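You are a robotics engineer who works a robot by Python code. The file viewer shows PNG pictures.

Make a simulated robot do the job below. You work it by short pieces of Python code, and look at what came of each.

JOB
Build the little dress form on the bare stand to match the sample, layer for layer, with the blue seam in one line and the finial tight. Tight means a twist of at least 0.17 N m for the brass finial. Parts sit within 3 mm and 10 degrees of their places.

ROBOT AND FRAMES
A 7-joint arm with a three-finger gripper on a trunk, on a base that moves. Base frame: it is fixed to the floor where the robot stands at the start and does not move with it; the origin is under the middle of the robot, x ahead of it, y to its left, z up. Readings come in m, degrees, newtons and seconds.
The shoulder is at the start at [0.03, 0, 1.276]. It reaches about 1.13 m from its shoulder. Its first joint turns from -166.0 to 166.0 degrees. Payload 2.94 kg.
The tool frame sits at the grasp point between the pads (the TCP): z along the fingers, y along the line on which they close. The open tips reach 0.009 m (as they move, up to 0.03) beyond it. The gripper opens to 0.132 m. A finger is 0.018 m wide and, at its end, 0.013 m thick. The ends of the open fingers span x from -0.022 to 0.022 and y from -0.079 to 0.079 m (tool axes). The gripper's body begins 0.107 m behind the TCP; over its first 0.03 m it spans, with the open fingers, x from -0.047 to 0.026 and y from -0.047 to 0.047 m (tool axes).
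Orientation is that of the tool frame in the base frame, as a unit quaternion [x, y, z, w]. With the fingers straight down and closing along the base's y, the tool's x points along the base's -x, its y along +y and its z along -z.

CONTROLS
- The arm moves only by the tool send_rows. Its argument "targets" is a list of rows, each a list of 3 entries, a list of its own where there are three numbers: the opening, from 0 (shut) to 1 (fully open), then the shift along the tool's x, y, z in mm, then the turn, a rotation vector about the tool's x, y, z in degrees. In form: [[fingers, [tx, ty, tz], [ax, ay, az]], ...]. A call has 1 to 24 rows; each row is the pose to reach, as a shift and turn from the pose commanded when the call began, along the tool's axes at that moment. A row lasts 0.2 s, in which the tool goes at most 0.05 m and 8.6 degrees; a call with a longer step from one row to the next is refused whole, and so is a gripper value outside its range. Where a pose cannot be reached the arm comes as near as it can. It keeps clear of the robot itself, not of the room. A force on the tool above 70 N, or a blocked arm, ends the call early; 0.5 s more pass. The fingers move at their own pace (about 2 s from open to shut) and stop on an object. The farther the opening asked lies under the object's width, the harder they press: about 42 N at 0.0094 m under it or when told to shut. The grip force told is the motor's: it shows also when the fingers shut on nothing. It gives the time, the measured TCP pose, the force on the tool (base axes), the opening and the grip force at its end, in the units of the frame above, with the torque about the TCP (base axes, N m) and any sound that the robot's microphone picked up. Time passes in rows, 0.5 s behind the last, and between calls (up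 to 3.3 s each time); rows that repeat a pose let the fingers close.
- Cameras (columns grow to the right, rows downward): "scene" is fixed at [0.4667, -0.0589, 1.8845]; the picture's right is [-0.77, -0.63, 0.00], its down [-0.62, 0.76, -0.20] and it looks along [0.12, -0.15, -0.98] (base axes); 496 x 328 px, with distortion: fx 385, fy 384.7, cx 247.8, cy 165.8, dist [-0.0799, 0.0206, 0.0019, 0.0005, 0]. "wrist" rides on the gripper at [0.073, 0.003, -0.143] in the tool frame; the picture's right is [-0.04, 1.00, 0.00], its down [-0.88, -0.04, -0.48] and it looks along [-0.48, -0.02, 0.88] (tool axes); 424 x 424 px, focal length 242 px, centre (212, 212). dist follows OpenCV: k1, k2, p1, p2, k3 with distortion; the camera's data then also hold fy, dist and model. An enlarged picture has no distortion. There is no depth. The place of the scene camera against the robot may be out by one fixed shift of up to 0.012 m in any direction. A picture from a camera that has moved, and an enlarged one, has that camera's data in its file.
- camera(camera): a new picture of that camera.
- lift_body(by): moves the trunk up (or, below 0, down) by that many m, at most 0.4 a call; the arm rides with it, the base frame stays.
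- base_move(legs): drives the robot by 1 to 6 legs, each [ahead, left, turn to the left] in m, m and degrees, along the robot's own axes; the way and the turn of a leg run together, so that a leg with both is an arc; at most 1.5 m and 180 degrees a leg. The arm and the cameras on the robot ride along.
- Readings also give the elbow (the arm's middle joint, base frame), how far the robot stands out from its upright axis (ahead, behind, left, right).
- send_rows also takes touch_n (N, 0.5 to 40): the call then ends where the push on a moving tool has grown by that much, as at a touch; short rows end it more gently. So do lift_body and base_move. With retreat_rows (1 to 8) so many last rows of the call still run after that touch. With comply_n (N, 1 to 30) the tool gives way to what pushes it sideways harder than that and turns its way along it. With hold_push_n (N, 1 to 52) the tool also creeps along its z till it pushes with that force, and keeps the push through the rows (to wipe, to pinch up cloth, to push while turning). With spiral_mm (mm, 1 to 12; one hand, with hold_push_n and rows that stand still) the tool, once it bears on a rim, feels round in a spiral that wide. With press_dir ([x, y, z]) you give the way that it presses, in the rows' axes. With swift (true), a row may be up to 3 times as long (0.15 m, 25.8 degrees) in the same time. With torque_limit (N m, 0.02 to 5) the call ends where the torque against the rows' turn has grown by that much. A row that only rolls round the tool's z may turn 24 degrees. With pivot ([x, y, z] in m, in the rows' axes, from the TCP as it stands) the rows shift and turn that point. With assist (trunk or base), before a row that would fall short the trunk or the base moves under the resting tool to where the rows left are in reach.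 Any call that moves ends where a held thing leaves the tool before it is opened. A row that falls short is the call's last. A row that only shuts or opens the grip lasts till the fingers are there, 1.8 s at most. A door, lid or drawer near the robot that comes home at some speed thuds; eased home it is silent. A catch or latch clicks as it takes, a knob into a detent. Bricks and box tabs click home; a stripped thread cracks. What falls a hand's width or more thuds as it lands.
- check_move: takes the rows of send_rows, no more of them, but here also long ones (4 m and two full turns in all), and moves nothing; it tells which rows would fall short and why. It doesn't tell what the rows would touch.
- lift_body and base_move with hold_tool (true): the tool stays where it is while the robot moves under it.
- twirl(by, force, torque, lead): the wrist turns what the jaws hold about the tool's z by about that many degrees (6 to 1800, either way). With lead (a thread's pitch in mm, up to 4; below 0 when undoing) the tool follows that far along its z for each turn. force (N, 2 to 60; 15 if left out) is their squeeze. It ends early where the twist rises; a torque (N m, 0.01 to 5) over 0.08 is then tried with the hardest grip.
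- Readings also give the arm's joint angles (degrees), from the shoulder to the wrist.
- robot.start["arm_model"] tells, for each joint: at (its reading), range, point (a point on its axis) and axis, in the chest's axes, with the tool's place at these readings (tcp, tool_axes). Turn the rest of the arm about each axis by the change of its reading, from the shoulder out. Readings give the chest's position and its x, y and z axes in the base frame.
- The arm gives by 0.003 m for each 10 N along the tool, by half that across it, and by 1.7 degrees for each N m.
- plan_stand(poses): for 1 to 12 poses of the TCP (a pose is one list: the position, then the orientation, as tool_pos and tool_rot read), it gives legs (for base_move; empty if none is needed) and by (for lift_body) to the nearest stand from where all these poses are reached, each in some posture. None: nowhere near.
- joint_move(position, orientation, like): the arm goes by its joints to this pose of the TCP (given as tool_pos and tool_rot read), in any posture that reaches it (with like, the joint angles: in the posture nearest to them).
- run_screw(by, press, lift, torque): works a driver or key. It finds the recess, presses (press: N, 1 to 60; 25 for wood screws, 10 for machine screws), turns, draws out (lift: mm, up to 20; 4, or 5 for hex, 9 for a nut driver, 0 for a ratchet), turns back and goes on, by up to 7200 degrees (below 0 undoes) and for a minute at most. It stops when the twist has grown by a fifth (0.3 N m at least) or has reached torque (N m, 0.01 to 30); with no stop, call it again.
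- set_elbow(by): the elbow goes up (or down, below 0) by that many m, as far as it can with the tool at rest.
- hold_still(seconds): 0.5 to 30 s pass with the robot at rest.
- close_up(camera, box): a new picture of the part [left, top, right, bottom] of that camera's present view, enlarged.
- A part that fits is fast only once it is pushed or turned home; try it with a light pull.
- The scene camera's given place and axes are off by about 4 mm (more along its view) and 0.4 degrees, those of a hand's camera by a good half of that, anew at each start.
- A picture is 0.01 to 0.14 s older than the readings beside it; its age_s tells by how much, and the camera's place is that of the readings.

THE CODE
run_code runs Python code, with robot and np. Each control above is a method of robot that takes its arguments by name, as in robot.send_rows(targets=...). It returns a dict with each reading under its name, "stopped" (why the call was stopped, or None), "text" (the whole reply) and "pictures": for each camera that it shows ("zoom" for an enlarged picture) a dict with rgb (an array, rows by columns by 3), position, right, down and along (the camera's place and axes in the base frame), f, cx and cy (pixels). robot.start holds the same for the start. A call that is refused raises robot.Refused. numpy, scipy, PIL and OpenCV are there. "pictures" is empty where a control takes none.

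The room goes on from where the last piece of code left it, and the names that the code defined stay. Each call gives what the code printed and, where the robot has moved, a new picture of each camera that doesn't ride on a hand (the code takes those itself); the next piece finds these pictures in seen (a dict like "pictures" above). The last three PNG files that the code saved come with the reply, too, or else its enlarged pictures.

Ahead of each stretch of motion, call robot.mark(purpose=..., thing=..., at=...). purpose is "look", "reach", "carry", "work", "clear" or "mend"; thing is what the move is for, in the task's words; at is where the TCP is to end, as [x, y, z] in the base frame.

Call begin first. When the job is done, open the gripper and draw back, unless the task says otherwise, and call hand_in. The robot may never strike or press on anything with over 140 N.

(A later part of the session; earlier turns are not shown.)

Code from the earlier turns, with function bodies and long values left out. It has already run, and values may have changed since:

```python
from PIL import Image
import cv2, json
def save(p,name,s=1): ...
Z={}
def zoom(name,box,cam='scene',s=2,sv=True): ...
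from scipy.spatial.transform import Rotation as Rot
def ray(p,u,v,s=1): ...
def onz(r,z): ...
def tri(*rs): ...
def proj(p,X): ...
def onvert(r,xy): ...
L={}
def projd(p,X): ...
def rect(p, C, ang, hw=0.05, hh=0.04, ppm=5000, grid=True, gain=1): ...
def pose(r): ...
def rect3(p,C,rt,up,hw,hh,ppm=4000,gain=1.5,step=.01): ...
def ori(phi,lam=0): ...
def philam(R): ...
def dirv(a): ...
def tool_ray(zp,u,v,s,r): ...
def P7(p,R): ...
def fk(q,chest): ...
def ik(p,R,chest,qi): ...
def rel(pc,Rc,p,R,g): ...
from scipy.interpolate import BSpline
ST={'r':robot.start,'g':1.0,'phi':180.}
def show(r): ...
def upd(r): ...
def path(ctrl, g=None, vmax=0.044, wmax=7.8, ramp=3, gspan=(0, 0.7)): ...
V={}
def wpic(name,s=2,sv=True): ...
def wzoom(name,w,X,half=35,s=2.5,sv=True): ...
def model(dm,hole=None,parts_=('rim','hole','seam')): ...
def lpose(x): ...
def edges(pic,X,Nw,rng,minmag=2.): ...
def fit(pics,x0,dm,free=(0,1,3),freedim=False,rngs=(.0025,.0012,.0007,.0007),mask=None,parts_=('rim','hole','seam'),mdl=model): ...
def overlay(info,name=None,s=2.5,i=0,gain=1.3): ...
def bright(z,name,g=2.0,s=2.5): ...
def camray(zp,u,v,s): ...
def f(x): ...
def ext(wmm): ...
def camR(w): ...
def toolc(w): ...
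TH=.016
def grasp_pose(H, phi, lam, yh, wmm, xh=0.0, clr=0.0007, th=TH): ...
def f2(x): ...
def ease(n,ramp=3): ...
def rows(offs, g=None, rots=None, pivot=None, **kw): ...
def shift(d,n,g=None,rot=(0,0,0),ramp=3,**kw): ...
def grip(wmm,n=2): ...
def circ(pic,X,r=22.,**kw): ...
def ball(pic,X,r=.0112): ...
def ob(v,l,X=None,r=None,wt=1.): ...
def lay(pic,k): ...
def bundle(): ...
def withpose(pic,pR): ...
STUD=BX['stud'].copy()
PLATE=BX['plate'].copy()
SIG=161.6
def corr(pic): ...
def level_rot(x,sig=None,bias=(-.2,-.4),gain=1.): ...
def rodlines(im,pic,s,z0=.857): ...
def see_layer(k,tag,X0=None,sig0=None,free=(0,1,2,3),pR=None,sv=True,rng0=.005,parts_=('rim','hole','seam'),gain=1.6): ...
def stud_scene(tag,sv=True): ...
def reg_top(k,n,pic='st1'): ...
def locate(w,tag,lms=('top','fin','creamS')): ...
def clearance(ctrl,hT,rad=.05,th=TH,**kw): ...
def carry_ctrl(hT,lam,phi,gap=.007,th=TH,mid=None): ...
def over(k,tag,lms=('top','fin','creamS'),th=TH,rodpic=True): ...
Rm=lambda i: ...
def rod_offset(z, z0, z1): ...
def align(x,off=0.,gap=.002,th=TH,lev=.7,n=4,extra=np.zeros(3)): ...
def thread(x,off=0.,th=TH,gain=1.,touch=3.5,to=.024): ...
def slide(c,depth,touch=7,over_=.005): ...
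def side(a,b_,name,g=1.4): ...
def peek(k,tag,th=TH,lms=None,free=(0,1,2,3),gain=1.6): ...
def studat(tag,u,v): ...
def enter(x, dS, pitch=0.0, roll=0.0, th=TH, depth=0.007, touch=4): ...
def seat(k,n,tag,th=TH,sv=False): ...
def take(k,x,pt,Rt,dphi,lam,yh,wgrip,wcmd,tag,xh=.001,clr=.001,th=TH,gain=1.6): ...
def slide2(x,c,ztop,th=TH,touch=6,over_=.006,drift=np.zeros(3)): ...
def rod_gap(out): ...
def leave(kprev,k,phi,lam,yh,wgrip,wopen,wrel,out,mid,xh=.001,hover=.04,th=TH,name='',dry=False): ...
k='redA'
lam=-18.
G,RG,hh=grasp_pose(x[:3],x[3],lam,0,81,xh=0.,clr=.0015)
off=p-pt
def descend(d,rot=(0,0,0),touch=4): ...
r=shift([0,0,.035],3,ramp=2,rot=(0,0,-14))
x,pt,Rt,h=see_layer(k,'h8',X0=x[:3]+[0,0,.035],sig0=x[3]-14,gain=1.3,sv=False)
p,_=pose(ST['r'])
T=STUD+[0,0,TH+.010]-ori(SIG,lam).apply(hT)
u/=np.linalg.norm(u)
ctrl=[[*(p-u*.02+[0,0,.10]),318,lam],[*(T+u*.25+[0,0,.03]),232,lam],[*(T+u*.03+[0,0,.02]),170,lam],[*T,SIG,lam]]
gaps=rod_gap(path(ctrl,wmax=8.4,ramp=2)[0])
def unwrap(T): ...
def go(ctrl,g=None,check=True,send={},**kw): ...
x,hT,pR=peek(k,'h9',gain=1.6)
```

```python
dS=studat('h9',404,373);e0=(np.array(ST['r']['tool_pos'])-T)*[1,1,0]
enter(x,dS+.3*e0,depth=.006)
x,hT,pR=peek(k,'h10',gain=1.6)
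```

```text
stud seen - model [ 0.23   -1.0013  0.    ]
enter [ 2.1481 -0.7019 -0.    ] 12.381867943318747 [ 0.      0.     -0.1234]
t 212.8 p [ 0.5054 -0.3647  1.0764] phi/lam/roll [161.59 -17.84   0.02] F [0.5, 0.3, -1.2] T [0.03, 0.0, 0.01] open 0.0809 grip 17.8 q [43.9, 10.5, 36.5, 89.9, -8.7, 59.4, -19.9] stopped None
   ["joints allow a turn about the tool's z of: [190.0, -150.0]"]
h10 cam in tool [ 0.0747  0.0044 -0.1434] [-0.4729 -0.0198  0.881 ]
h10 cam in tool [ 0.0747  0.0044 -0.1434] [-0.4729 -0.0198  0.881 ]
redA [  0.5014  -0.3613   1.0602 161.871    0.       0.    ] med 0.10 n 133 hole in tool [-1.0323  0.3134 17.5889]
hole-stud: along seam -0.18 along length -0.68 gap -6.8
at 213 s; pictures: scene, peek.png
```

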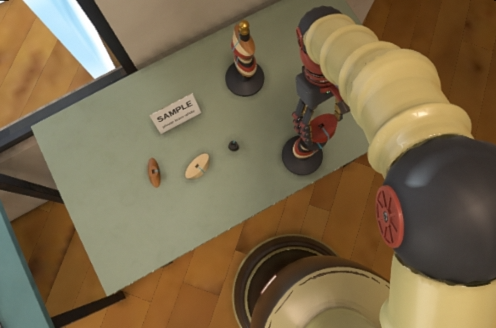

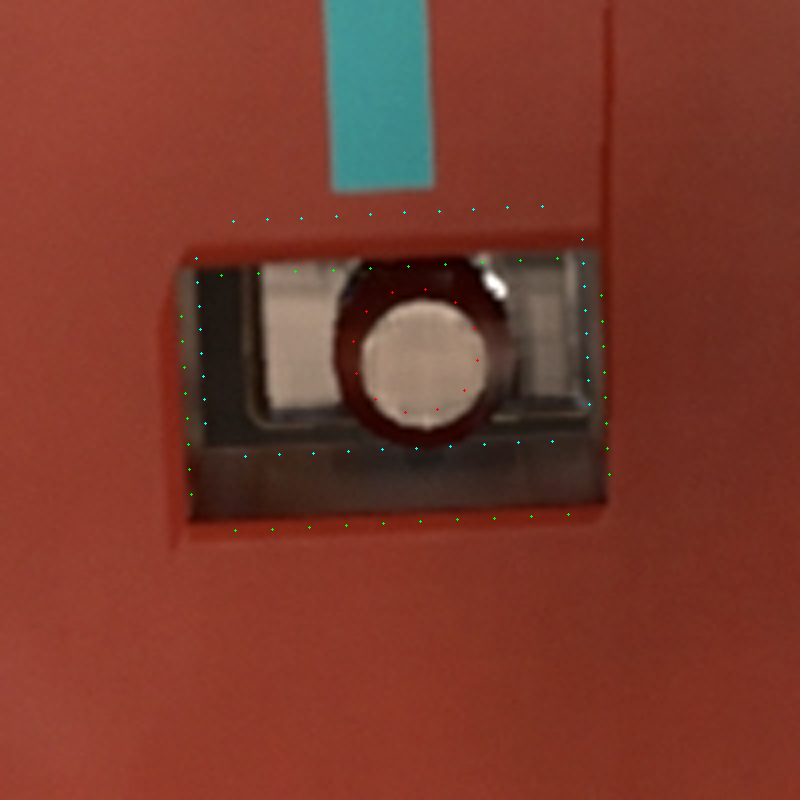

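```python
dS=studat('h10',425,363+8);c=(STUD+dS-x[:3])*[1,1,0];print(c@dirv(SIG),c@dirv(SIG-90))
r=slide2(x,c*.85,PLATE[2]+8*TH,drift=np.array([.0003,.0003,0]),touch=7)
x=seat(k,8,'h11');save(V['h11'],'w.png',1.2)
```

```text
stud seen - model [0.732  0.0659 0.    ]
-0.0004939677319088848 0.0009724886980403034
slide [ 0.6593  0.6518 -0.    ] 74.96486811313751
t 218.9 p [ 0.5054 -0.3636  0.999 ] phi/lam/roll [161.59 -17.84   0.02] F [-0.2, -2.2, 0.0] T [-0.06, 0.01, 0.02] open 0.0809 grip 17.4 q [43.7, 16.1, 40.0, 88.4, -9.5, 51.8, -18.2] stopped stopped in row 18: the force on the tool changed by as much as was asked; the commanded pose now lies on the row's line, as far along as the tool got
   ["joints allow a turn about the tool's z of: [190.0, -150.0]", "stopped in row 18: the force on the tool changed by as much as was asked; the commanded pose now lies on the row's line, as far along as the tool got"]
h11 cam in tool [ 0.0741  0.0053 -0.1451] [-0.4742 -0.0222  0.8801]
h11 cam in tool [ 0.0741  0.0053 -0.1451] [-0.4742 -0.0222  0.8801]
redA [  0.5028  -0.3603   0.9843 161.8986   0.       0.    ] med 0.07 n 97 hole in tool [-1.0728  0.273  17.5843]
top - wanted mm [ 1.402   0.3476 -1.0019]
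at 219 s; pictures: scene, w.png
```

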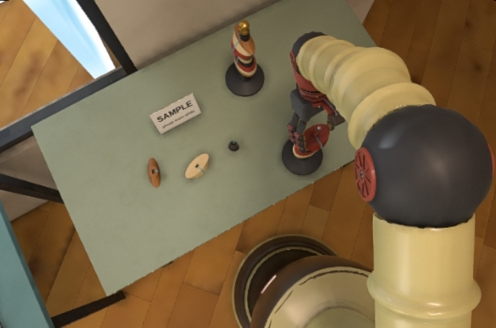

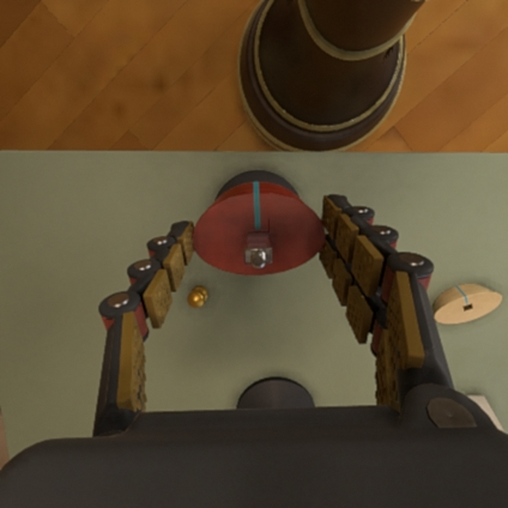

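```python
k='creamChest';b=L[k]['b'];print(b);lam=-18.;print(ST['phi'])
leave('bust red layer',k,(b[3])%360,lam,.0005,92,109,95,[.025*dirv(-18)+[0,0,.03],.11*dirv(-5)+[0,0,.03]],[[.69,-.2,.95,174,lam]],name='cream chest layer',xh=0.)
stud_scene('st8',sv=True);TOP=reg_top('redA',8,'st8')
x,pt,Rt,h=see_layer(k,'i1',gain=1.1)
```

```text
[  0.7202  -0.1334   0.7778 178.285    0.       0.      46.6408  17.0788  19.8835  12.5848   7.6177]
161.6
gaps (rod, sample) mm [(29, 161), (29, 144), (49, 109), (74, 80), (90, 65), (110, 70), (136, 90), (165, 119), (194, 146), (221, 170), (243, 190), (253, 199), (254, 201)]
t 219.8 p [ 0.5056 -0.363   0.9983] phi/lam/roll [161.59 -17.84   0.02] F [-0.1, -0.1, -0.3] T [0.0, -0.01, -0.04] open 0.0943 grip 0.1 q [43.7, 16.3, 40.1, 88.4, -9.5, 51.8, -18.3] stopped None
   ['mean force: [-0.19, -0.76, 0.3]', "joints allow a turn about the tool's z of: [190.0, -150.0]"]
t 222.9 p [ 0.7247 -0.1345  0.833 ] phi/lam/roll [177.8  -18.19  -0.  ] F [-0.6, -0.1, -0.2] T [0.0, 0.02, 0.01] open 0.1084 grip 0.1 q [11.5, 42.9, 38.0, 68.1, -3.8, 48.8, -6.5] stopped None
   ["joints allow a turn about the tool's z of: [170.0, -160.0]"]
stud moved mm [-0.116  -0.5303  0.    ] [[1.01, -0.79, 0.82], [1.11, -0.27, 0.99]]
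on stand redA [0.0001 0.0004 0.128 ] 161.48059646327857 0.11274012215071105
i1 cam in tool [ 0.0755  0.0048 -0.1428] [-0.4754 -0.0196  0.8795]
creamChest [  0.7199  -0.1328   0.7769 178.2602   0.       0.    ] med 0.07 n 133 hole in tool [-14.0116  -0.5549  55.04  ]
at 223 s; pictures: scene, st8.png, i1f.png
```

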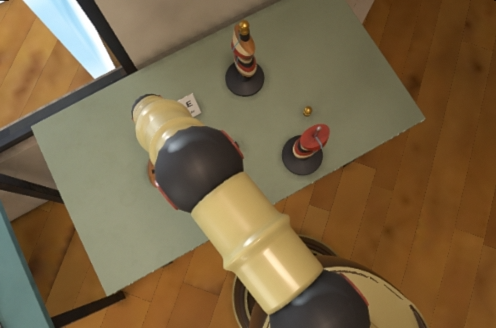

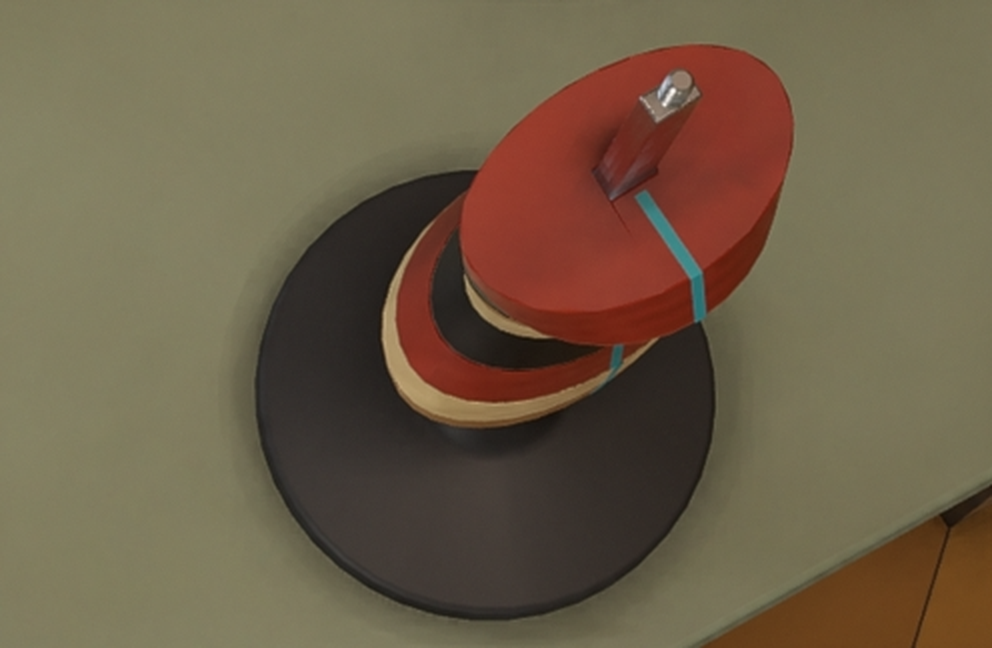

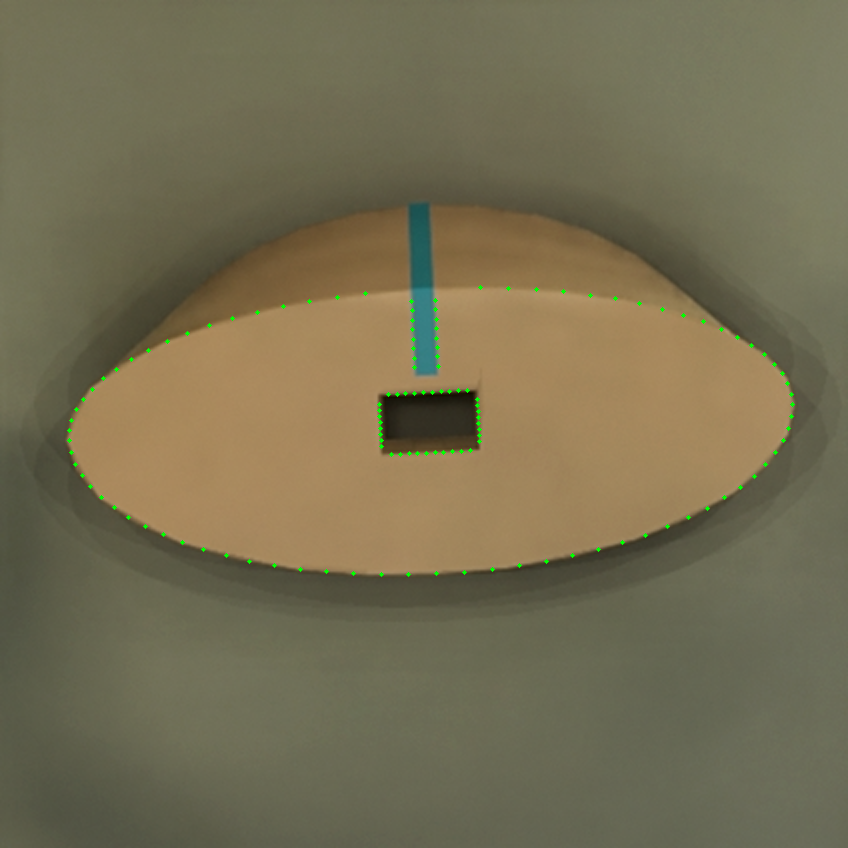

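```python
x,hT,r=take(k,x,pt,Rt,0,lam,.0005,92,86.7,'i2',xh=-.0005,clr=.002)
bright(Z['i2z'],'f.png',1.2,2)
assert r['grip_force']>10 and abs(r['opening']-.092)<.003
robot.mark(purpose='carry',thing='cream chest layer',at=[.505,-.362,1.014])
r=shift([0,0,.035],3,ramp=2)
x,pt,Rt,h=see_layer(k,'i3',X0=x[:3]+[0,0,.035],sig0=x[3],gain=1.3,sv=False)
assert np.linalg.norm(h-hT)<.001 and r['grip_force']>12
hT=h;dphi=philam(Rt)[0]-x[3]%360;print(dphi)
ctrl,T=carry_ctrl(hT,lam,SIG+dphi,gap=.010);assert clearance(ctrl,hT)>.005
gaps=rod_gap(path(ctrl)[0]);assert min(g[1] for g in gaps)>30
go(ctrl);print(T)
x,hT,pR=peek(k,'i4',gain=1.3)
```

```text
descend [  0.0985  -0.8884 -42.5436] [-0.1378 -0.2468  0.6185] wanted hole [-0.5     0.5    14.6808]
t 225.4 p [ 0.7233 -0.1349  0.7888] phi/lam/roll [178.72 -18.3    0.03] F [0.1, 0.3, 0.8] T [-0.01, 0.01, -0.02] open 0.1084 grip 0.0 q [11.5, 48.1, 38.1, 64.9, -4.4, 46.8, -6.9] stopped None
   ["joints allow a turn about the tool's z of: [180.0, -160.0]"]
t 227.0 p [ 0.7247 -0.1348  0.7897] phi/lam/roll [178.8  -18.42   0.27] F [0.9, 0.7, 3.4] T [0.1, -0.02, -0.01] open 0.0927 grip 19.8 q [11.5, 48.1, 37.9, 64.8, -4.2, 47.0, -7.1] stopped None
   ['mean force: [-0.03, 0.66, 1.5]', "joints allow a turn about the tool's z of: [180.0, -160.0]"]
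i2 cam in tool [ 0.0744  0.0053 -0.144 ] [-0.4777 -0.0218  0.8783]
creamChest [  0.7214  -0.1321   0.7768 178.2817   0.       0.    ] med 0.07 n 133 hole in tool [-0.5001  0.4613 15.1087]
t 228.1 p [ 0.7253 -0.1355  0.8238] phi/lam/roll [178.81 -18.42   0.16] F [0.4, -0.2, -0.5] T [-0.02, 0.0, -0.03] open 0.0927 grip 19.5 q [11.5, 44.1, 37.8, 67.4, -4.2, 48.6, -7.1] stopped None
   ["joints allow a turn about the tool's z of: [180.0, -160.0]"]
i3 cam in tool [ 0.0742  0.0052 -0.1438] [-0.4741 -0.0218  0.8801]
creamChest [  0.7214  -0.1329   0.8101 178.3201   0.       0.    ] med 0.08 n 133 hole in tool [-0.5835  0.4565 15.4732]
0.35221814850550004
rows 14 least height over the stud when near 10.0
t 231.5 p [ 0.5021 -0.3616  1.0902] phi/lam/roll [162.04 -18.19   0.04] F [0.1, 0.1, 0.0] T [0.03, 0.01, 0.02] open 0.0927 grip 19.9 q [43.7, 9.9, 34.8, 91.2, -8.9, 60.6, -20.4] stopped None
   ["joints allow a turn about the tool's z of: [190.0, -150.0]"]
[ 0.5053 -0.3624  1.0919]
i4 cam in tool [ 0.0729  0.0042 -0.1441] [-0.4771 -0.0216  0.8786]
i4 cam in tool [ 0.0729  0.0042 -0.1441] [-0.4771 -0.0216  0.8786]
creamChest [  0.5007  -0.3595   1.0767 161.5373   0.       0.    ] med 0.08 n 132 hole in tool [-0.5096  0.4712 15.2696]
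hole-stud: along seam 1.02 along length 0.82 gap 9.7
at 232 s; pictures: scene, f.png, peek.png
```

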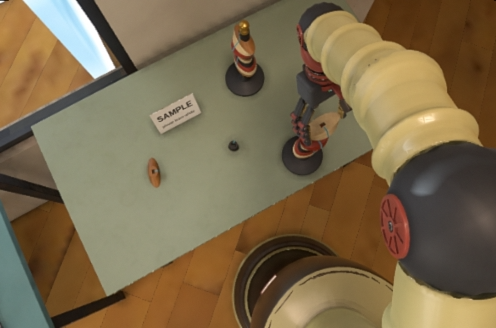

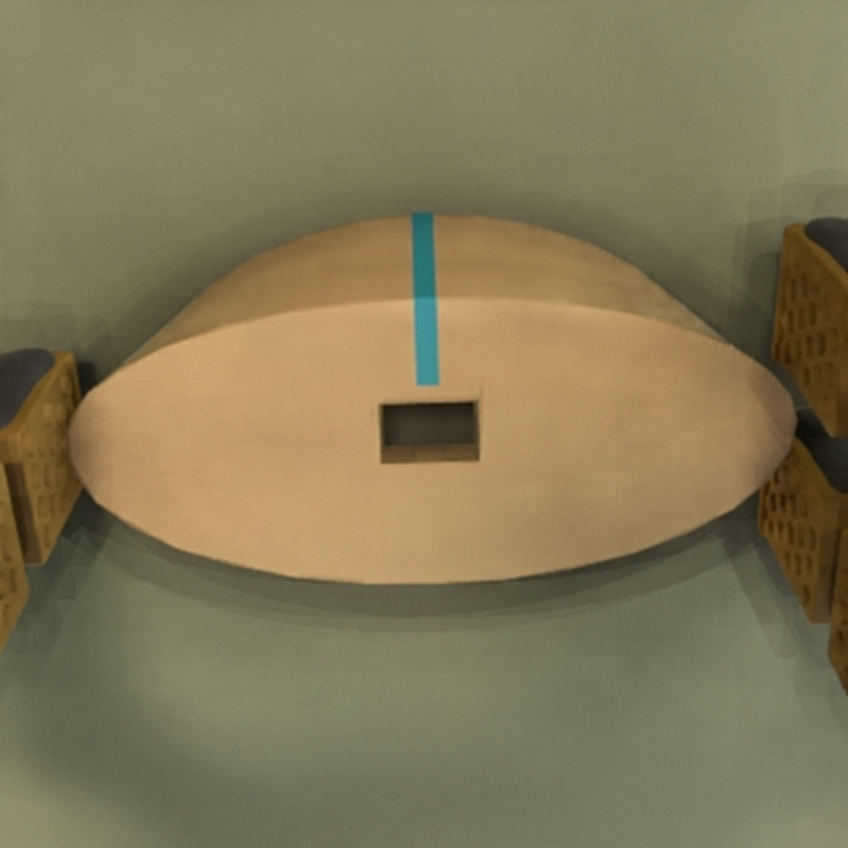

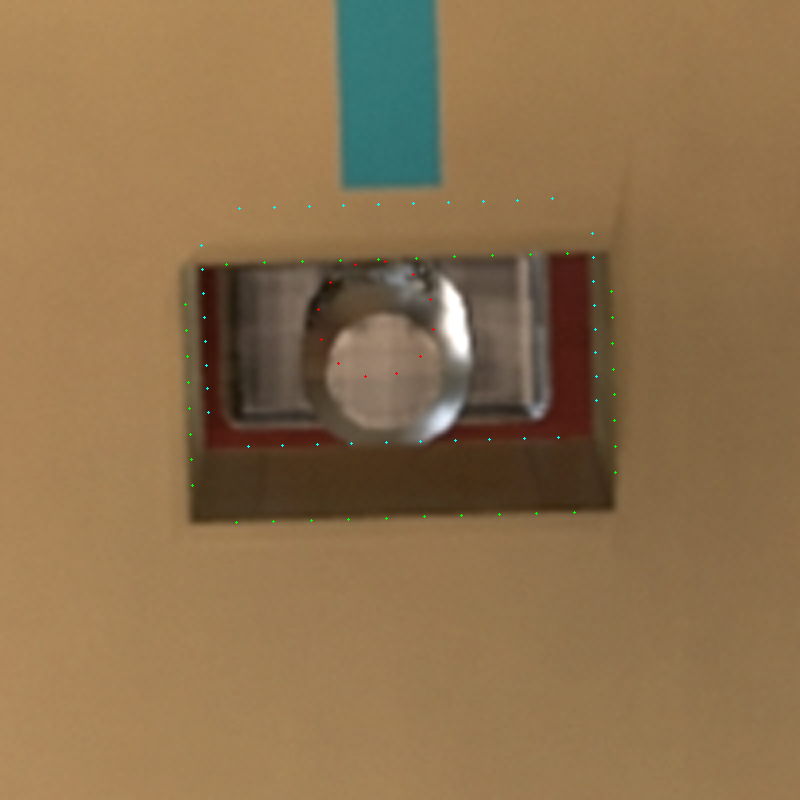

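```python
dS=studat('i4',385+2,371);e0=(np.array(ST['r']['tool_pos'])-T)*[1,1,0]
enter(x,dS+.2*e0,depth=.006)
x,hT,pR=peek(k,'i5',gain=1.3)
```

```text
stud seen - model [ 1.8271 -0.2478  0.    ]
enter [ 1.898  -1.1952 -0.    ] 9.660399802809083 [0.     0.     0.0627]
t 233.5 p [ 0.5059 -0.3619  1.0753] phi/lam/roll [162.07 -17.82  -0.02] F [0.0, -0.6, -0.5] T [-0.02, -0.01, -0.02] open 0.0927 grip 19.8 q [43.5, 10.9, 35.5, 91.0, -9.0, 58.8, -19.9] stopped None
   ["joints allow a turn about the tool's z of: [190.0, -150.0]"]
i5 cam in tool [ 0.0758  0.0038 -0.1451] [-0.4744 -0.0242  0.88  ]
i5 cam in tool [ 0.0758  0.0038 -0.1451] [-0.4744 -0.0242  0.88  ]
creamChest [  0.5015  -0.3598   1.0635 161.4266   0.       0.    ] med 0.08 n 133 hole in tool [-0.5195  0.4451 15.2885]
hole-stud: along seam 0.20 along length 0.81 gap -3.6
at 233 s; pictures: scene, peek.png
```

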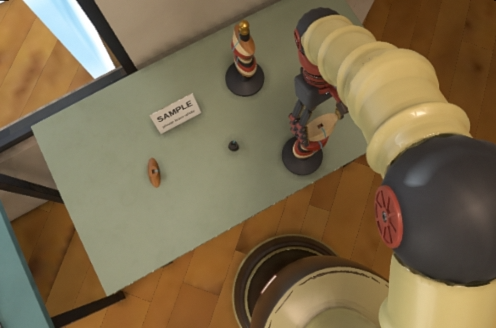

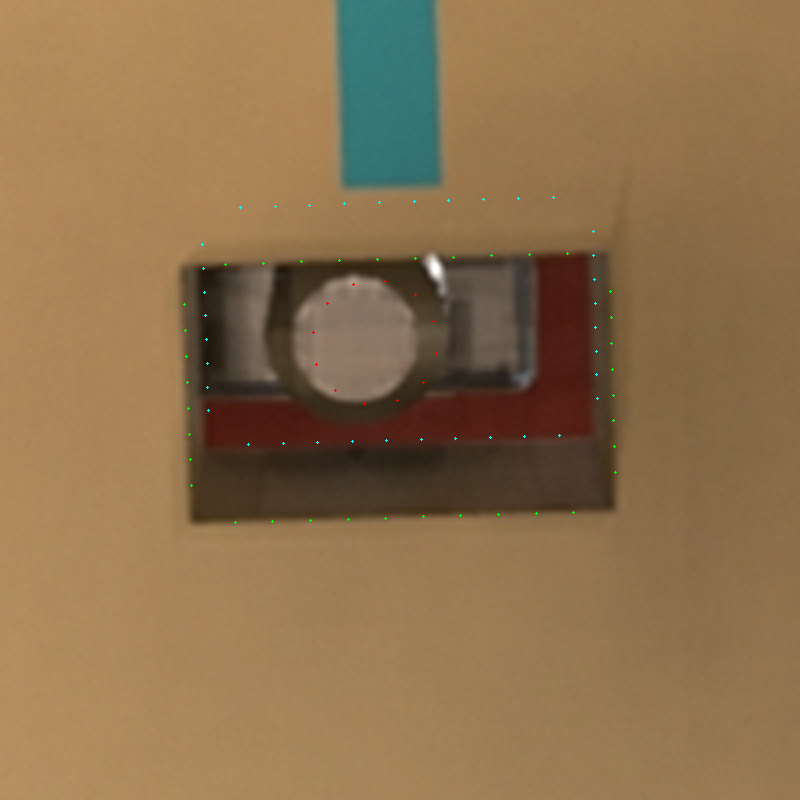

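```python
dS=studat('i5',355+2,338-2);c=(STUD+dS-x[:3])*[1,1,0];print(c@dirv(SIG),c@dirv(SIG-90))
x[2]-=.0015
r=slide2(x,c*.85,PLATE[2]+9*TH,touch=7)
x=seat(k,9,'i6');save(V['i6'],'w.png',1.2)
```

```text
stud seen - model [-0.3902 -0.4623  0.    ]
1.9955512501246246e-05 -0.001373045302436092
slide [-0.3845 -1.1021 -0.    ] 60.67480271789272
t 238.9 p [ 0.506  -0.3633  1.0121] phi/lam/roll [162.12 -17.76  -0.35] F [-0.6, -3.1, -2.1] T [-0.06, -0.01, -0.01] open 0.0921 grip 18.0 q [43.5, 15.5, 38.4, 89.8, -9.8, 52.5, -18.6] stopped stopped in row 18: the force on the tool changed by as much as was asked; the commanded pose now lies on the row's line, as far along as the tool got
   ["joints allow a turn about the tool's z of: [190.0, -150.0]", "stopped in row 18: the force on the tool changed by as much as was asked; the commanded pose now lies on the row's line, as far along as the tool got"]
i6 cam in tool [ 0.0746  0.0032 -0.1443] [-0.4756 -0.0196  0.8793]
i6 cam in tool [ 0.0746  0.0032 -0.1443] [-0.4756 -0.0196  0.8793]
creamChest [  0.5022  -0.361    0.9996 162.2562   0.       0.    ] med 0.09 n 97 hole in tool [ 0.1902  0.7231 15.0492]
top - wanted mm [ 0.7994 -0.3362 -1.723 ]
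at 239 s; pictures: scene, w.png
```

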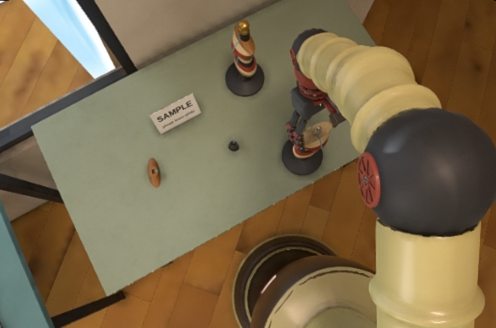

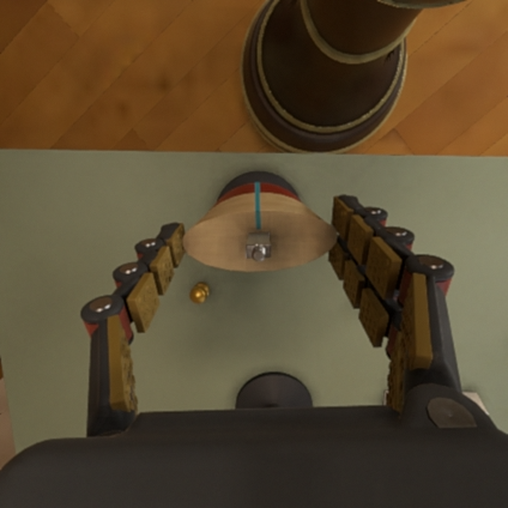

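```python
def orir(phi,lam,roll=0): return ori(phi,lam)*Rot.from_rotvec([-np.radians(roll),0,0])
def path(ctrl,g=None,vmax=.044,wmax=7.8,ramp=3,gspan=(0,.7)):
    pc,Rc=pose(ST['r']);ph,la,ro=philam(Rc);ph+=360*round((ST['phi']-ph)/360)
    C=np.array([[*pc,ph,la,ro]]+[list(c)+[0]*(6-len(c)) for c in ctrl],float);k=min(2,len(C)-1)
    kn=np.r_[[0]*k,np.linspace(0,1,len(C)-k+1),[1]*k];Q=BSpline(kn,C,k)(np.linspace(0,1,600))
    d=np.diff(Q,axis=0);s=np.r_[0,np.cumsum(np.maximum(np.linalg.norm(d[:,:3],axis=1)/vmax,np.linalg.norm(d[:,3:],axis=1)/wmax))]
    n=1
    while True:
        v=np.minimum(1,np.minimum(np.arange(1,n+1),np.arange(n,0,-1))/ramp)
        if v.sum()>=s[-1]:break
        n+=1
    ss=np.cumsum(v)/v.sum()*s[-1];out=[];g0=ST['g'];g=g0 if g is None else g
    for i,x in enumerate(ss):
        q=np.array([np.interp(x,s,Q[:,j]) for j in range(6)]);out.append((q[:3],orir(*q[3:]),g if (i+1)/n>=gspan[0] else g0))
    return out,C[-1,3]
print(philam(orir(143,-12,3.5)))
k='shoulder';b=L[k]['b'];print(b);lam=-12.;roll=3.5;phi=(b[3]-90)%360
hh=grasp_pose(b[:3],phi,lam,-.0001,34.2,xh=0.,clr=.0008)[2];G=b[:3]-orir(phi,lam,roll).apply(hh);p,R=pose(ST['r'])
ctrl=[[*(p+.02*dirv(-10)+[0,0,.03]),162,-18],[*(p+.10*dirv(15)+[0,0,.035]),160,-17],[.75,-.13,.96,148,-13,2],[*(G+[0,0,.07]),phi,lam,roll],[*(G+[0,0,.04]),phi,lam,roll]]
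gaps=rod_gap(path(ctrl)[0]);print(gaps);assert min(g[0] for g in gaps)>12 and min(g[1] for g in gaps)>30
robot.mark(purpose='clear',thing='cream chest layer',at=p.tolist());grip(106,1)
robot.mark(purpose='reach',thing='brown shoulder layer',at=G.tolist())
go(ctrl,g=54/132,gspan=(.35,1))
stud_scene('st9',sv=False);TOP=reg_top('creamChest',9,'st9')
x,pt,Rt,h=see_layer(k,'j1',gain=1.5,rng0=.004)
```

```text
(np.float64(142.27144185685603), np.float64(-12.000000000000002), np.float64(3.4234244331217774))
[   0.8089   -0.0376    0.7778 -126.6787    0.        0.       16.9928   12.9773   13.8013   12.6529    7.7901]
[(29, 167), (19, 152), (36, 125), (57, 106), (86, 95), (121, 97), (158, 109), (196, 128), (233, 151), (271, 178), (307, 206), (338, 232), (365, 256), (377, 267), (380, 270)]
t 239.6 p [ 0.5056 -0.3629  1.0124] phi/lam/roll [162.11 -17.89  -0.26] F [-0.7, -0.4, -0.1] T [0.03, 0.01, -0.02] open 0.1055 grip 0.0 q [43.5, 15.5, 38.4, 89.7, -9.8, 52.6, -18.6] stopped None
   ['mean force: [0.36, -1.14, -0.02]', "joints allow a turn about the tool's z of: [190.0, -150.0]"]
t 243.8 p [ 0.8117 -0.0431  0.8399] phi/lam/roll [142.19 -12.18   3.36] F [0.5, -0.7, -0.9] T [0.0, -0.02, -0.03] open 0.054 grip 0.3 q [7.0, 45.4, 34.9, 64.6, 13.1, 44.4, 20.2] stopped None
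   ["joints allow a turn about the tool's z of: [150.0, -190.0]"]
stud moved mm [-0.0704 -0.5156  0.    ] [[0.9, -0.83, 0.71], [1.06, -0.21, 0.99]]
on stand creamChest [-0.0002  0.0007  0.144 ] 162.00116920879142 0.09919966668619845
j1 cam in tool [ 0.0738  0.0022 -0.1427] [-0.474  -0.0206  0.8803]
shoulder [   0.8098   -0.0371    0.7762 -126.8479    0.        0.    ] med 0.06 n 133 hole in tool [-8.1568  0.5324 63.4998]
at 244 s; pictures: scene, j1f.png
```

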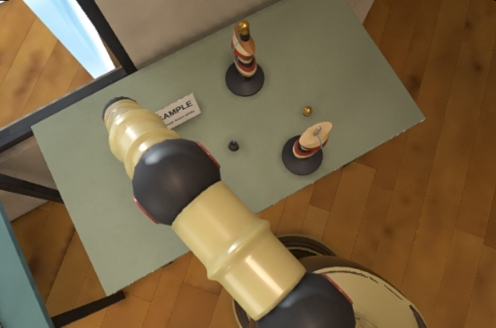

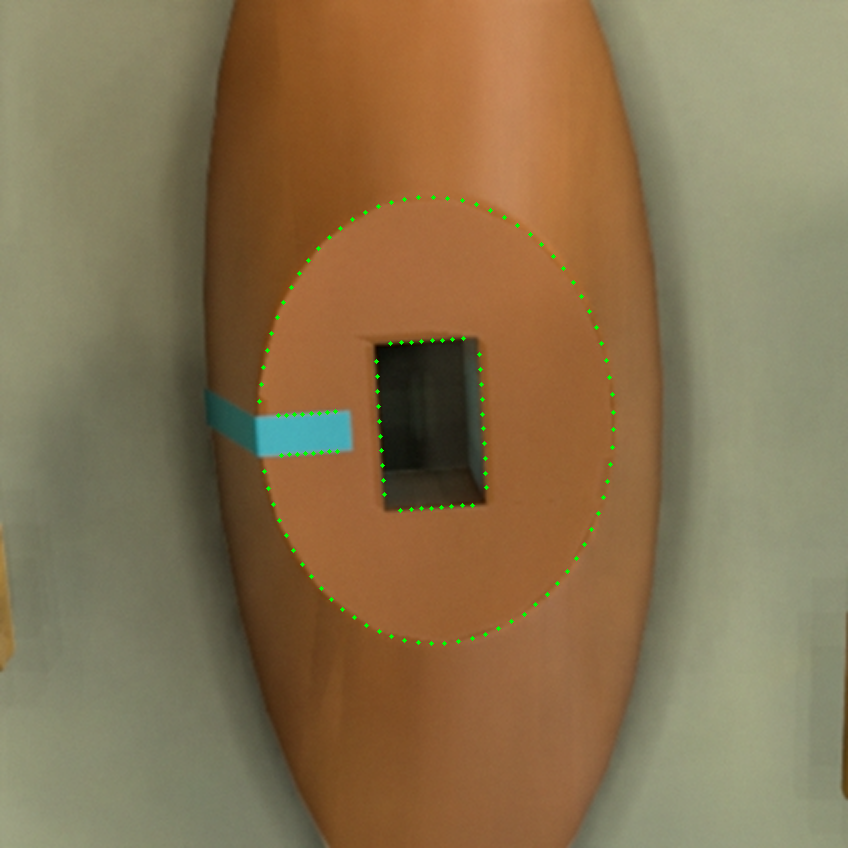

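```python
RG=orir(x[3]-90+.73,lam,roll);G=x[:3]+[0,0,.0005]-RG.apply(hh);rot=np.degrees((RG*Rt.inv()).as_rotvec());print((G-pt)*1000,rot,hh)
r=descend(G-pt,[0,0,rot[2]])
if not r['stopped']: r=grip(29.3,3)
x,pt,Rt,hT=see_layer(k,'j2',X0=x[:3],sig0=x[3],sv=False,rng0=.003)
assert r['grip_force']>9 and abs(r['opening']-.034)<.003
robot.mark(purpose='carry',thing='brown shoulder layer',at=[.5,-.363,1.036])
r=shift([0,0,.025],3,ramp=2)
x,pt,Rt,h=see_layer(k,'j3',X0=pt+Rt.apply(hT)+[0,0,.025],sig0=x[3],gain=1.3,sv=False,rng0=.003)
side('j2z','j3z','f.png')
```

```text
[  0.8163   3.7337 -44.5952] [-0.2317 -0.2466  1.0886] [ 0.     -0.0001  0.019 ]
t 246.4 p [ 0.8135 -0.0375  0.793 ] phi/lam/roll [143.24 -12.21   3.69] F [-0.1, 0.2, -0.3] T [-0.02, 0.0, -0.04] open 0.054 grip 0.1 q [6.4, 50.7, 34.9, 61.3, 13.8, 42.5, 18.8] stopped None
   ["joints allow a turn about the tool's z of: [150.0, -190.0]"]
t 247.7 p [ 0.8138 -0.038   0.7925] phi/lam/roll [143.26 -12.18   3.59] F [-0.1, 0.7, 0.1] T [0.0, 0.0, -0.03] open 0.0336 grip 15.5 q [6.4, 50.8, 34.8, 61.1, 13.7, 42.6, 18.8] stopped None
   ['mean force: [-0.1, -0.05, 0.0]', "joints allow a turn about the tool's z of: [150.0, -190.0]"]
j2 cam in tool [ 0.075   0.0045 -0.1433] [-0.4728 -0.0203  0.8809]
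shoulder [   0.809    -0.0343    0.789  -149.6117    0.        0.    ] med 0.26 n 83 hole in tool [ 4.2447 -1.6417  5.3899]
t 248.8 p [ 0.8134 -0.037   0.817 ] phi/lam/roll [143.26 -12.18   3.59] F [-0.1, 0.5, -0.5] T [0.01, -0.03, -0.04] open 0.0308 grip 6.3 q [6.4, 48.0, 34.7, 62.9, 13.5, 43.7, 19.2] stopped None
   ["joints allow a turn about the tool's z of: [150.0, -190.0]"]
j3 cam in tool [ 0.0749  0.0042 -0.1444] [-0.4763 -0.0198  0.8791]
shoulder [   0.8073   -0.0332    0.8152 -150.5187    0.        0.    ] med 0.30 n 96 hole in tool [ 6.2913 -1.9588  5.2052]
at 249 s; pictures: scene, f.png
```

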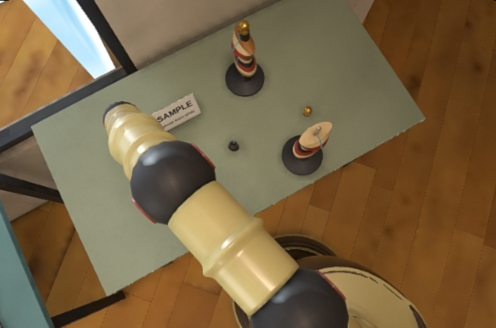

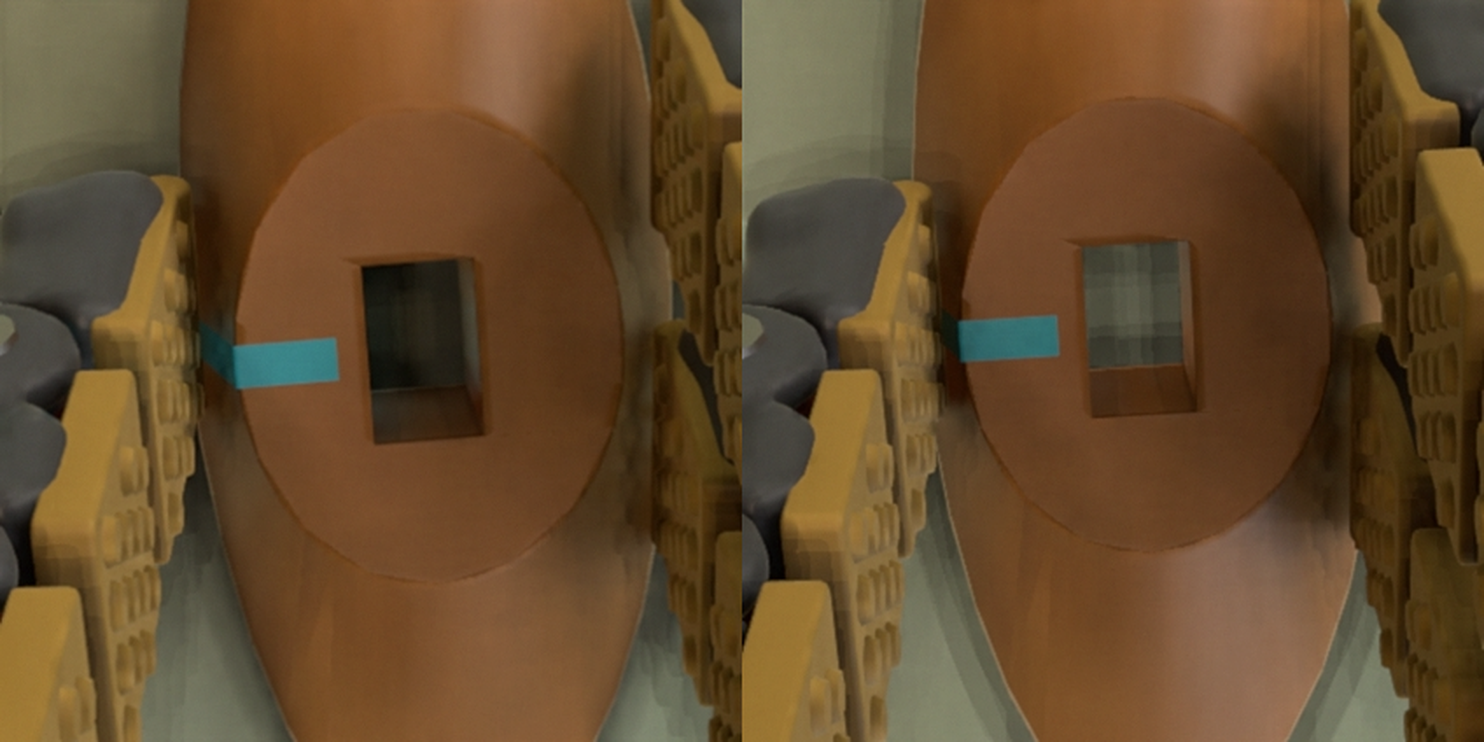

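```python
def manual(z,u,v,len_px,s,true_len,w):
    o,d=ray(z,u,v,s);dep=z['f']*s*true_len/len_px*np.cos(np.radians(11));X=o+d*dep/(d@z['along']);return X
s_=742/424
for tag,u,v,ln in [('j2',424,350,472),('j3',1141-742,328,453)]:
    ww=withpose(V[tag],corr(V[tag]));z=withpose(Z[tag+'z'],corr(V[tag]));pt,Rt=toolc(ww)
    X=manual(z,u,v,ln,s_,.034,ww);x,info=fit(z,[*X,-126.7],b[6:9],free=(0,1,2,3),rngs=(.0007,.0005,.0005));print(tag,x[:4],info['med'],info['n'],Rt.inv().apply(x[:3]-pt)*1000,Rt.inv().apply(X-pt)*1000)
hT=Rt.inv().apply(x[:3]-pt)
bright(wzoom('j3w',ww,x[:3],half=70,sv=False),'f.png',1.5)
overlay(info,'g.png',s=2,gain=1.6)
```

```text
j2 [   0.8117   -0.0334    0.7745 -124.9826] 0.06367309934515059 133 [-0.5103 -0.2249 19.295 ] [-1.491 -0.243 21.671]
j3 [   0.8112   -0.0326    0.7969 -125.9889] 0.06620511067407592 133 [-0.2884 -0.3806 22.6148] [-1.0198 -0.4119 24.5968]
at 249 s; pictures: f.png, g.png
```

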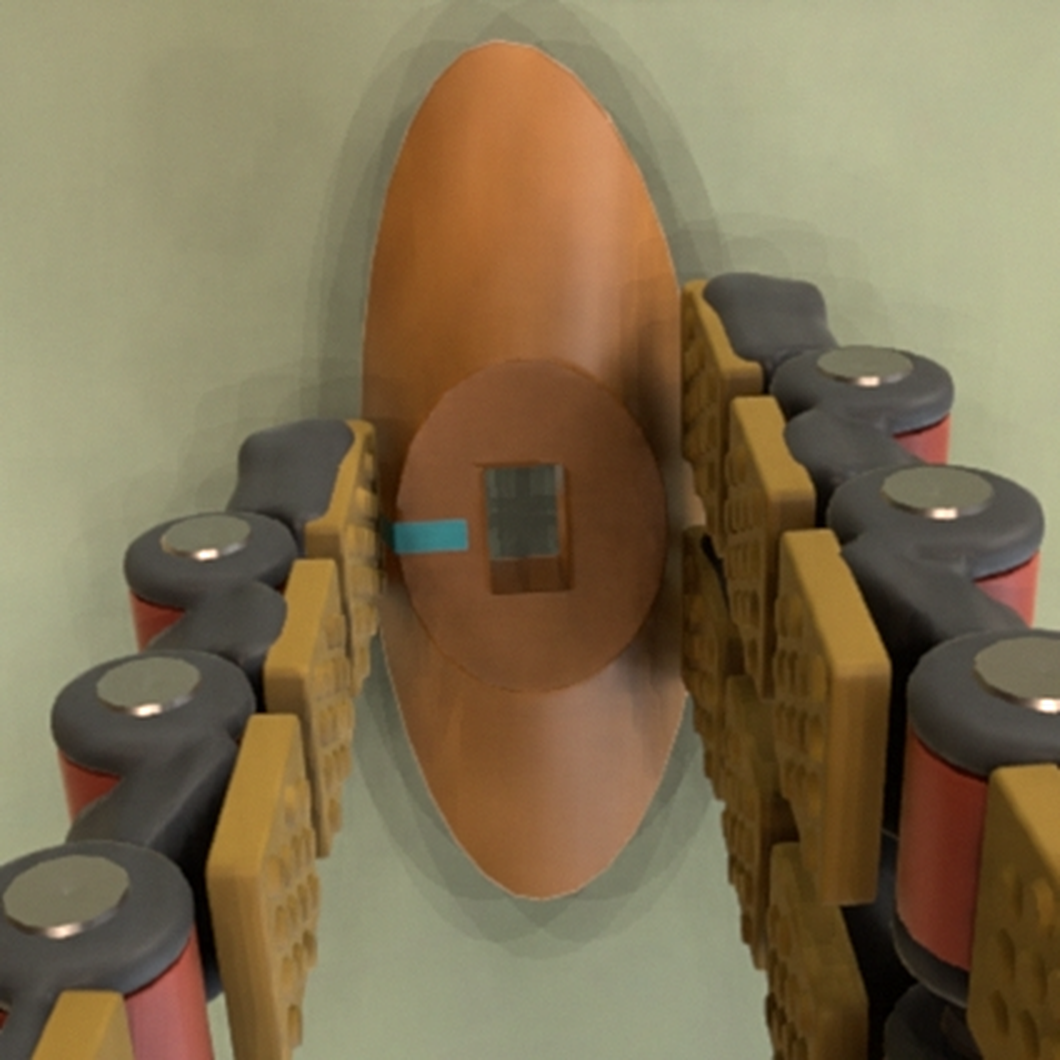

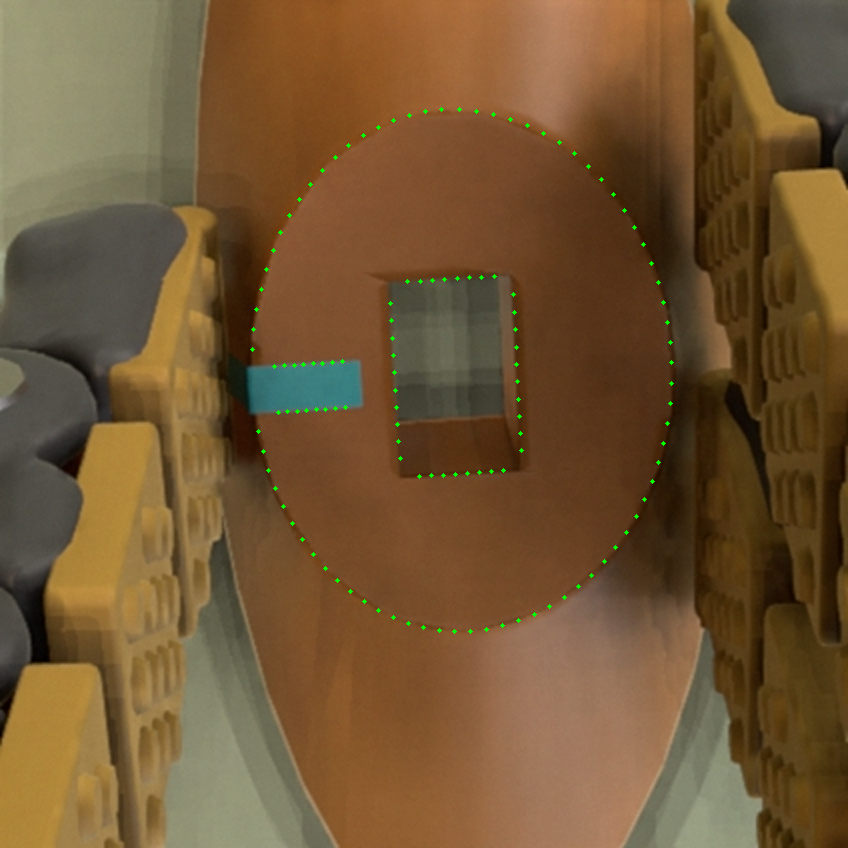

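```python
p,R=pose(ST['r']);h0=hT.copy()
ctrl=[[*(p+[-.01,-.005,.02]),138,lam,roll],[.70,-.13,.84,115,lam,roll],[.63,-.19,.845,100,lam,roll]]
gaps=rod_gap(path(ctrl)[0]);print(gaps)
r=go(ctrl)
def see_small(k,tag,sig0,rngs=(.0009,.0006,.0005),sv=True,gain=1.6,parts_=('rim','hole','seam')):
    w=wpic(tag,sv=False);pR=corr(w);ww=withpose(w,pR);pt,Rt=toolc(ww);X=pt+Rt.apply(hT)
    z=withpose(wzoom(tag+'z',ww,X,sv=False),pR);x,info=fit(z,[*X,sig0],L[k]['b'][6:9],free=(0,1,2,3),rngs=rngs,parts_=parts_);h=Rt.inv().apply(x[:3]-pt)
    print(k,x[:4],'med %.2f n %d'%(info['med'],info['n']),'hole in tool',h*1000)
    if sv: overlay(info,'g.png',s=2,gain=gain)
    return x,pt,Rt,h
x,pt,Rt,h=see_small(k,'j4',philam(pose(r)[1])[0]+90.7)
```

```text
[(376, 267), (355, 251), (311, 225), (264, 208), (219, 200), (170, 184), (139, 173), (123, 169)]
t 251.5 p [ 0.6297 -0.1899  0.8468] phi/lam/roll [ 99.76 -11.91   3.48] F [0.7, 0.1, -0.3] T [0.0, -0.03, -0.01] open 0.0308 grip 6.1 q [28.5, 25.6, 48.2, 87.8, 27.7, 25.5, 25.5] stopped None
   ["joints allow a turn about the tool's z of: [150.0, -210.0]"]
j4 cam in tool [ 0.0745  0.0021 -0.144 ] [-0.4749 -0.0213  0.8798]
shoulder [  0.6289  -0.1858   0.8257 190.444 ] med 0.08 n 133 hole in tool [-0.3862 -0.4038 22.9719]
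at 251 s; pictures: scene, g.png
```

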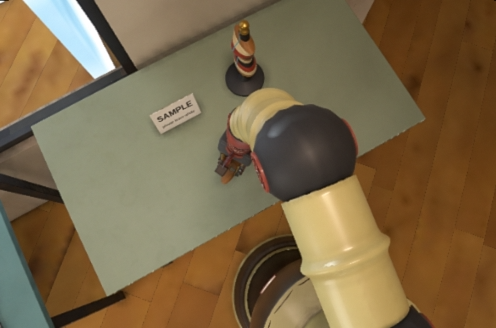

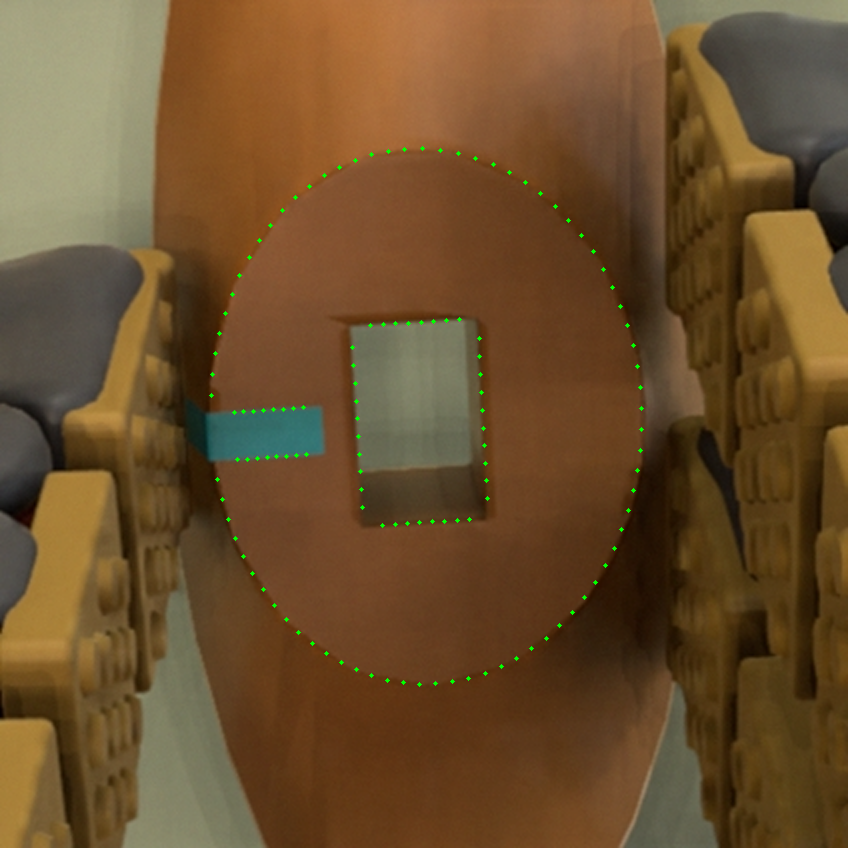

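```python
hT=h;p,R=pose(ST['r']);phi=SIG-90;Rp=orir(phi,lam,roll);T=STUD+[0,0,TH+.009]-Rp.apply(hT);u=(p-T)*[1,1,0];u/=np.linalg.norm(u)
ctrl=[[*(p-u*.01+[0,0,.12]),92,lam,roll],[*(T+u*.14+[0,0,.025]),78,lam,roll],[*(T+u*.02+[0,0,.016]),phi,lam,roll],[*T,phi,lam,roll]]
assert clearance(ctrl,hT,ramp=4)>.005
r=go(ctrl,ramp=4);print(T)
def peek2(k,tag,th=TH,gain=1.6,rngs=(.0009,.0006,.0005),parts_=('rim','hole','seam')):
    x,pt,Rt,h=see_small(k,tag,SIG,sv=False,rngs=rngs,parts_=parts_);pR=corr(V[tag])
    d=(x[:3]-STUD)*1000;print('hole-stud: along seam %.2f along length %.2f gap %.1f'%(d@dirv(SIG),d@dirv(SIG-90),d[2]-th*1000))
    z=withpose(Z[tag+'z'],pR);Z[tag+'h']=z
    im=cv2.resize(np.clip(z['rgb'][112:312,112:312]*gain,0,255).astype(np.uint8),None,fx=4,fy=4,interpolation=cv2.INTER_CUBIC)
    def dots(X,col):
        for q in (proj(z,X)-112)*4: cv2.circle(im,(int(round(q[0])),int(round(q[1]))),1,col,-1)
    dots([STUD+.002*dirv(a) for a in range(0,360,30)],(255,0,0))
    P,N,K=model(L[k]['b'][6:9],parts_=('hole',));p,R=lpose(x);dots(p+R.apply(P),(0,255,0));dots(p+R.apply(P-[0,0,th]),(0,255,255))
    Image.fromarray(im).save('peek.png');return x,h,pR
x,hT,pR=peek2(k,'j5')
```

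```text
rows 13 least height over the stud when near 9.0
t 254.5 p [ 0.4992 -0.3661  1.0993] phi/lam/roll [ 70.55 -11.95   3.56] F [-0.1, -0.4, -0.1] T [-0.01, 0.0, 0.0] open 0.0308 grip 6.1 q [55.5, 3.2, 33.5, 101.5, 16.3, 47.2, 41.8] stopped None
   ["joints allow a turn about the tool's z of: [130.0, -210.0]"]
[ 0.4991 -0.3645  1.0986]
j5 cam in tool [ 0.0752  0.002  -0.1452] [-0.4741 -0.0215  0.8803]
shoulder [  0.5005  -0.3616   1.0792 160.9841] med 0.10 n 133 hole in tool [-0.5581 -0.3872 23.2893]
hole-stud: along seam 0.56 along length -1.17 gap 12.1
at 255 s; pictures: scene, peek.png
```

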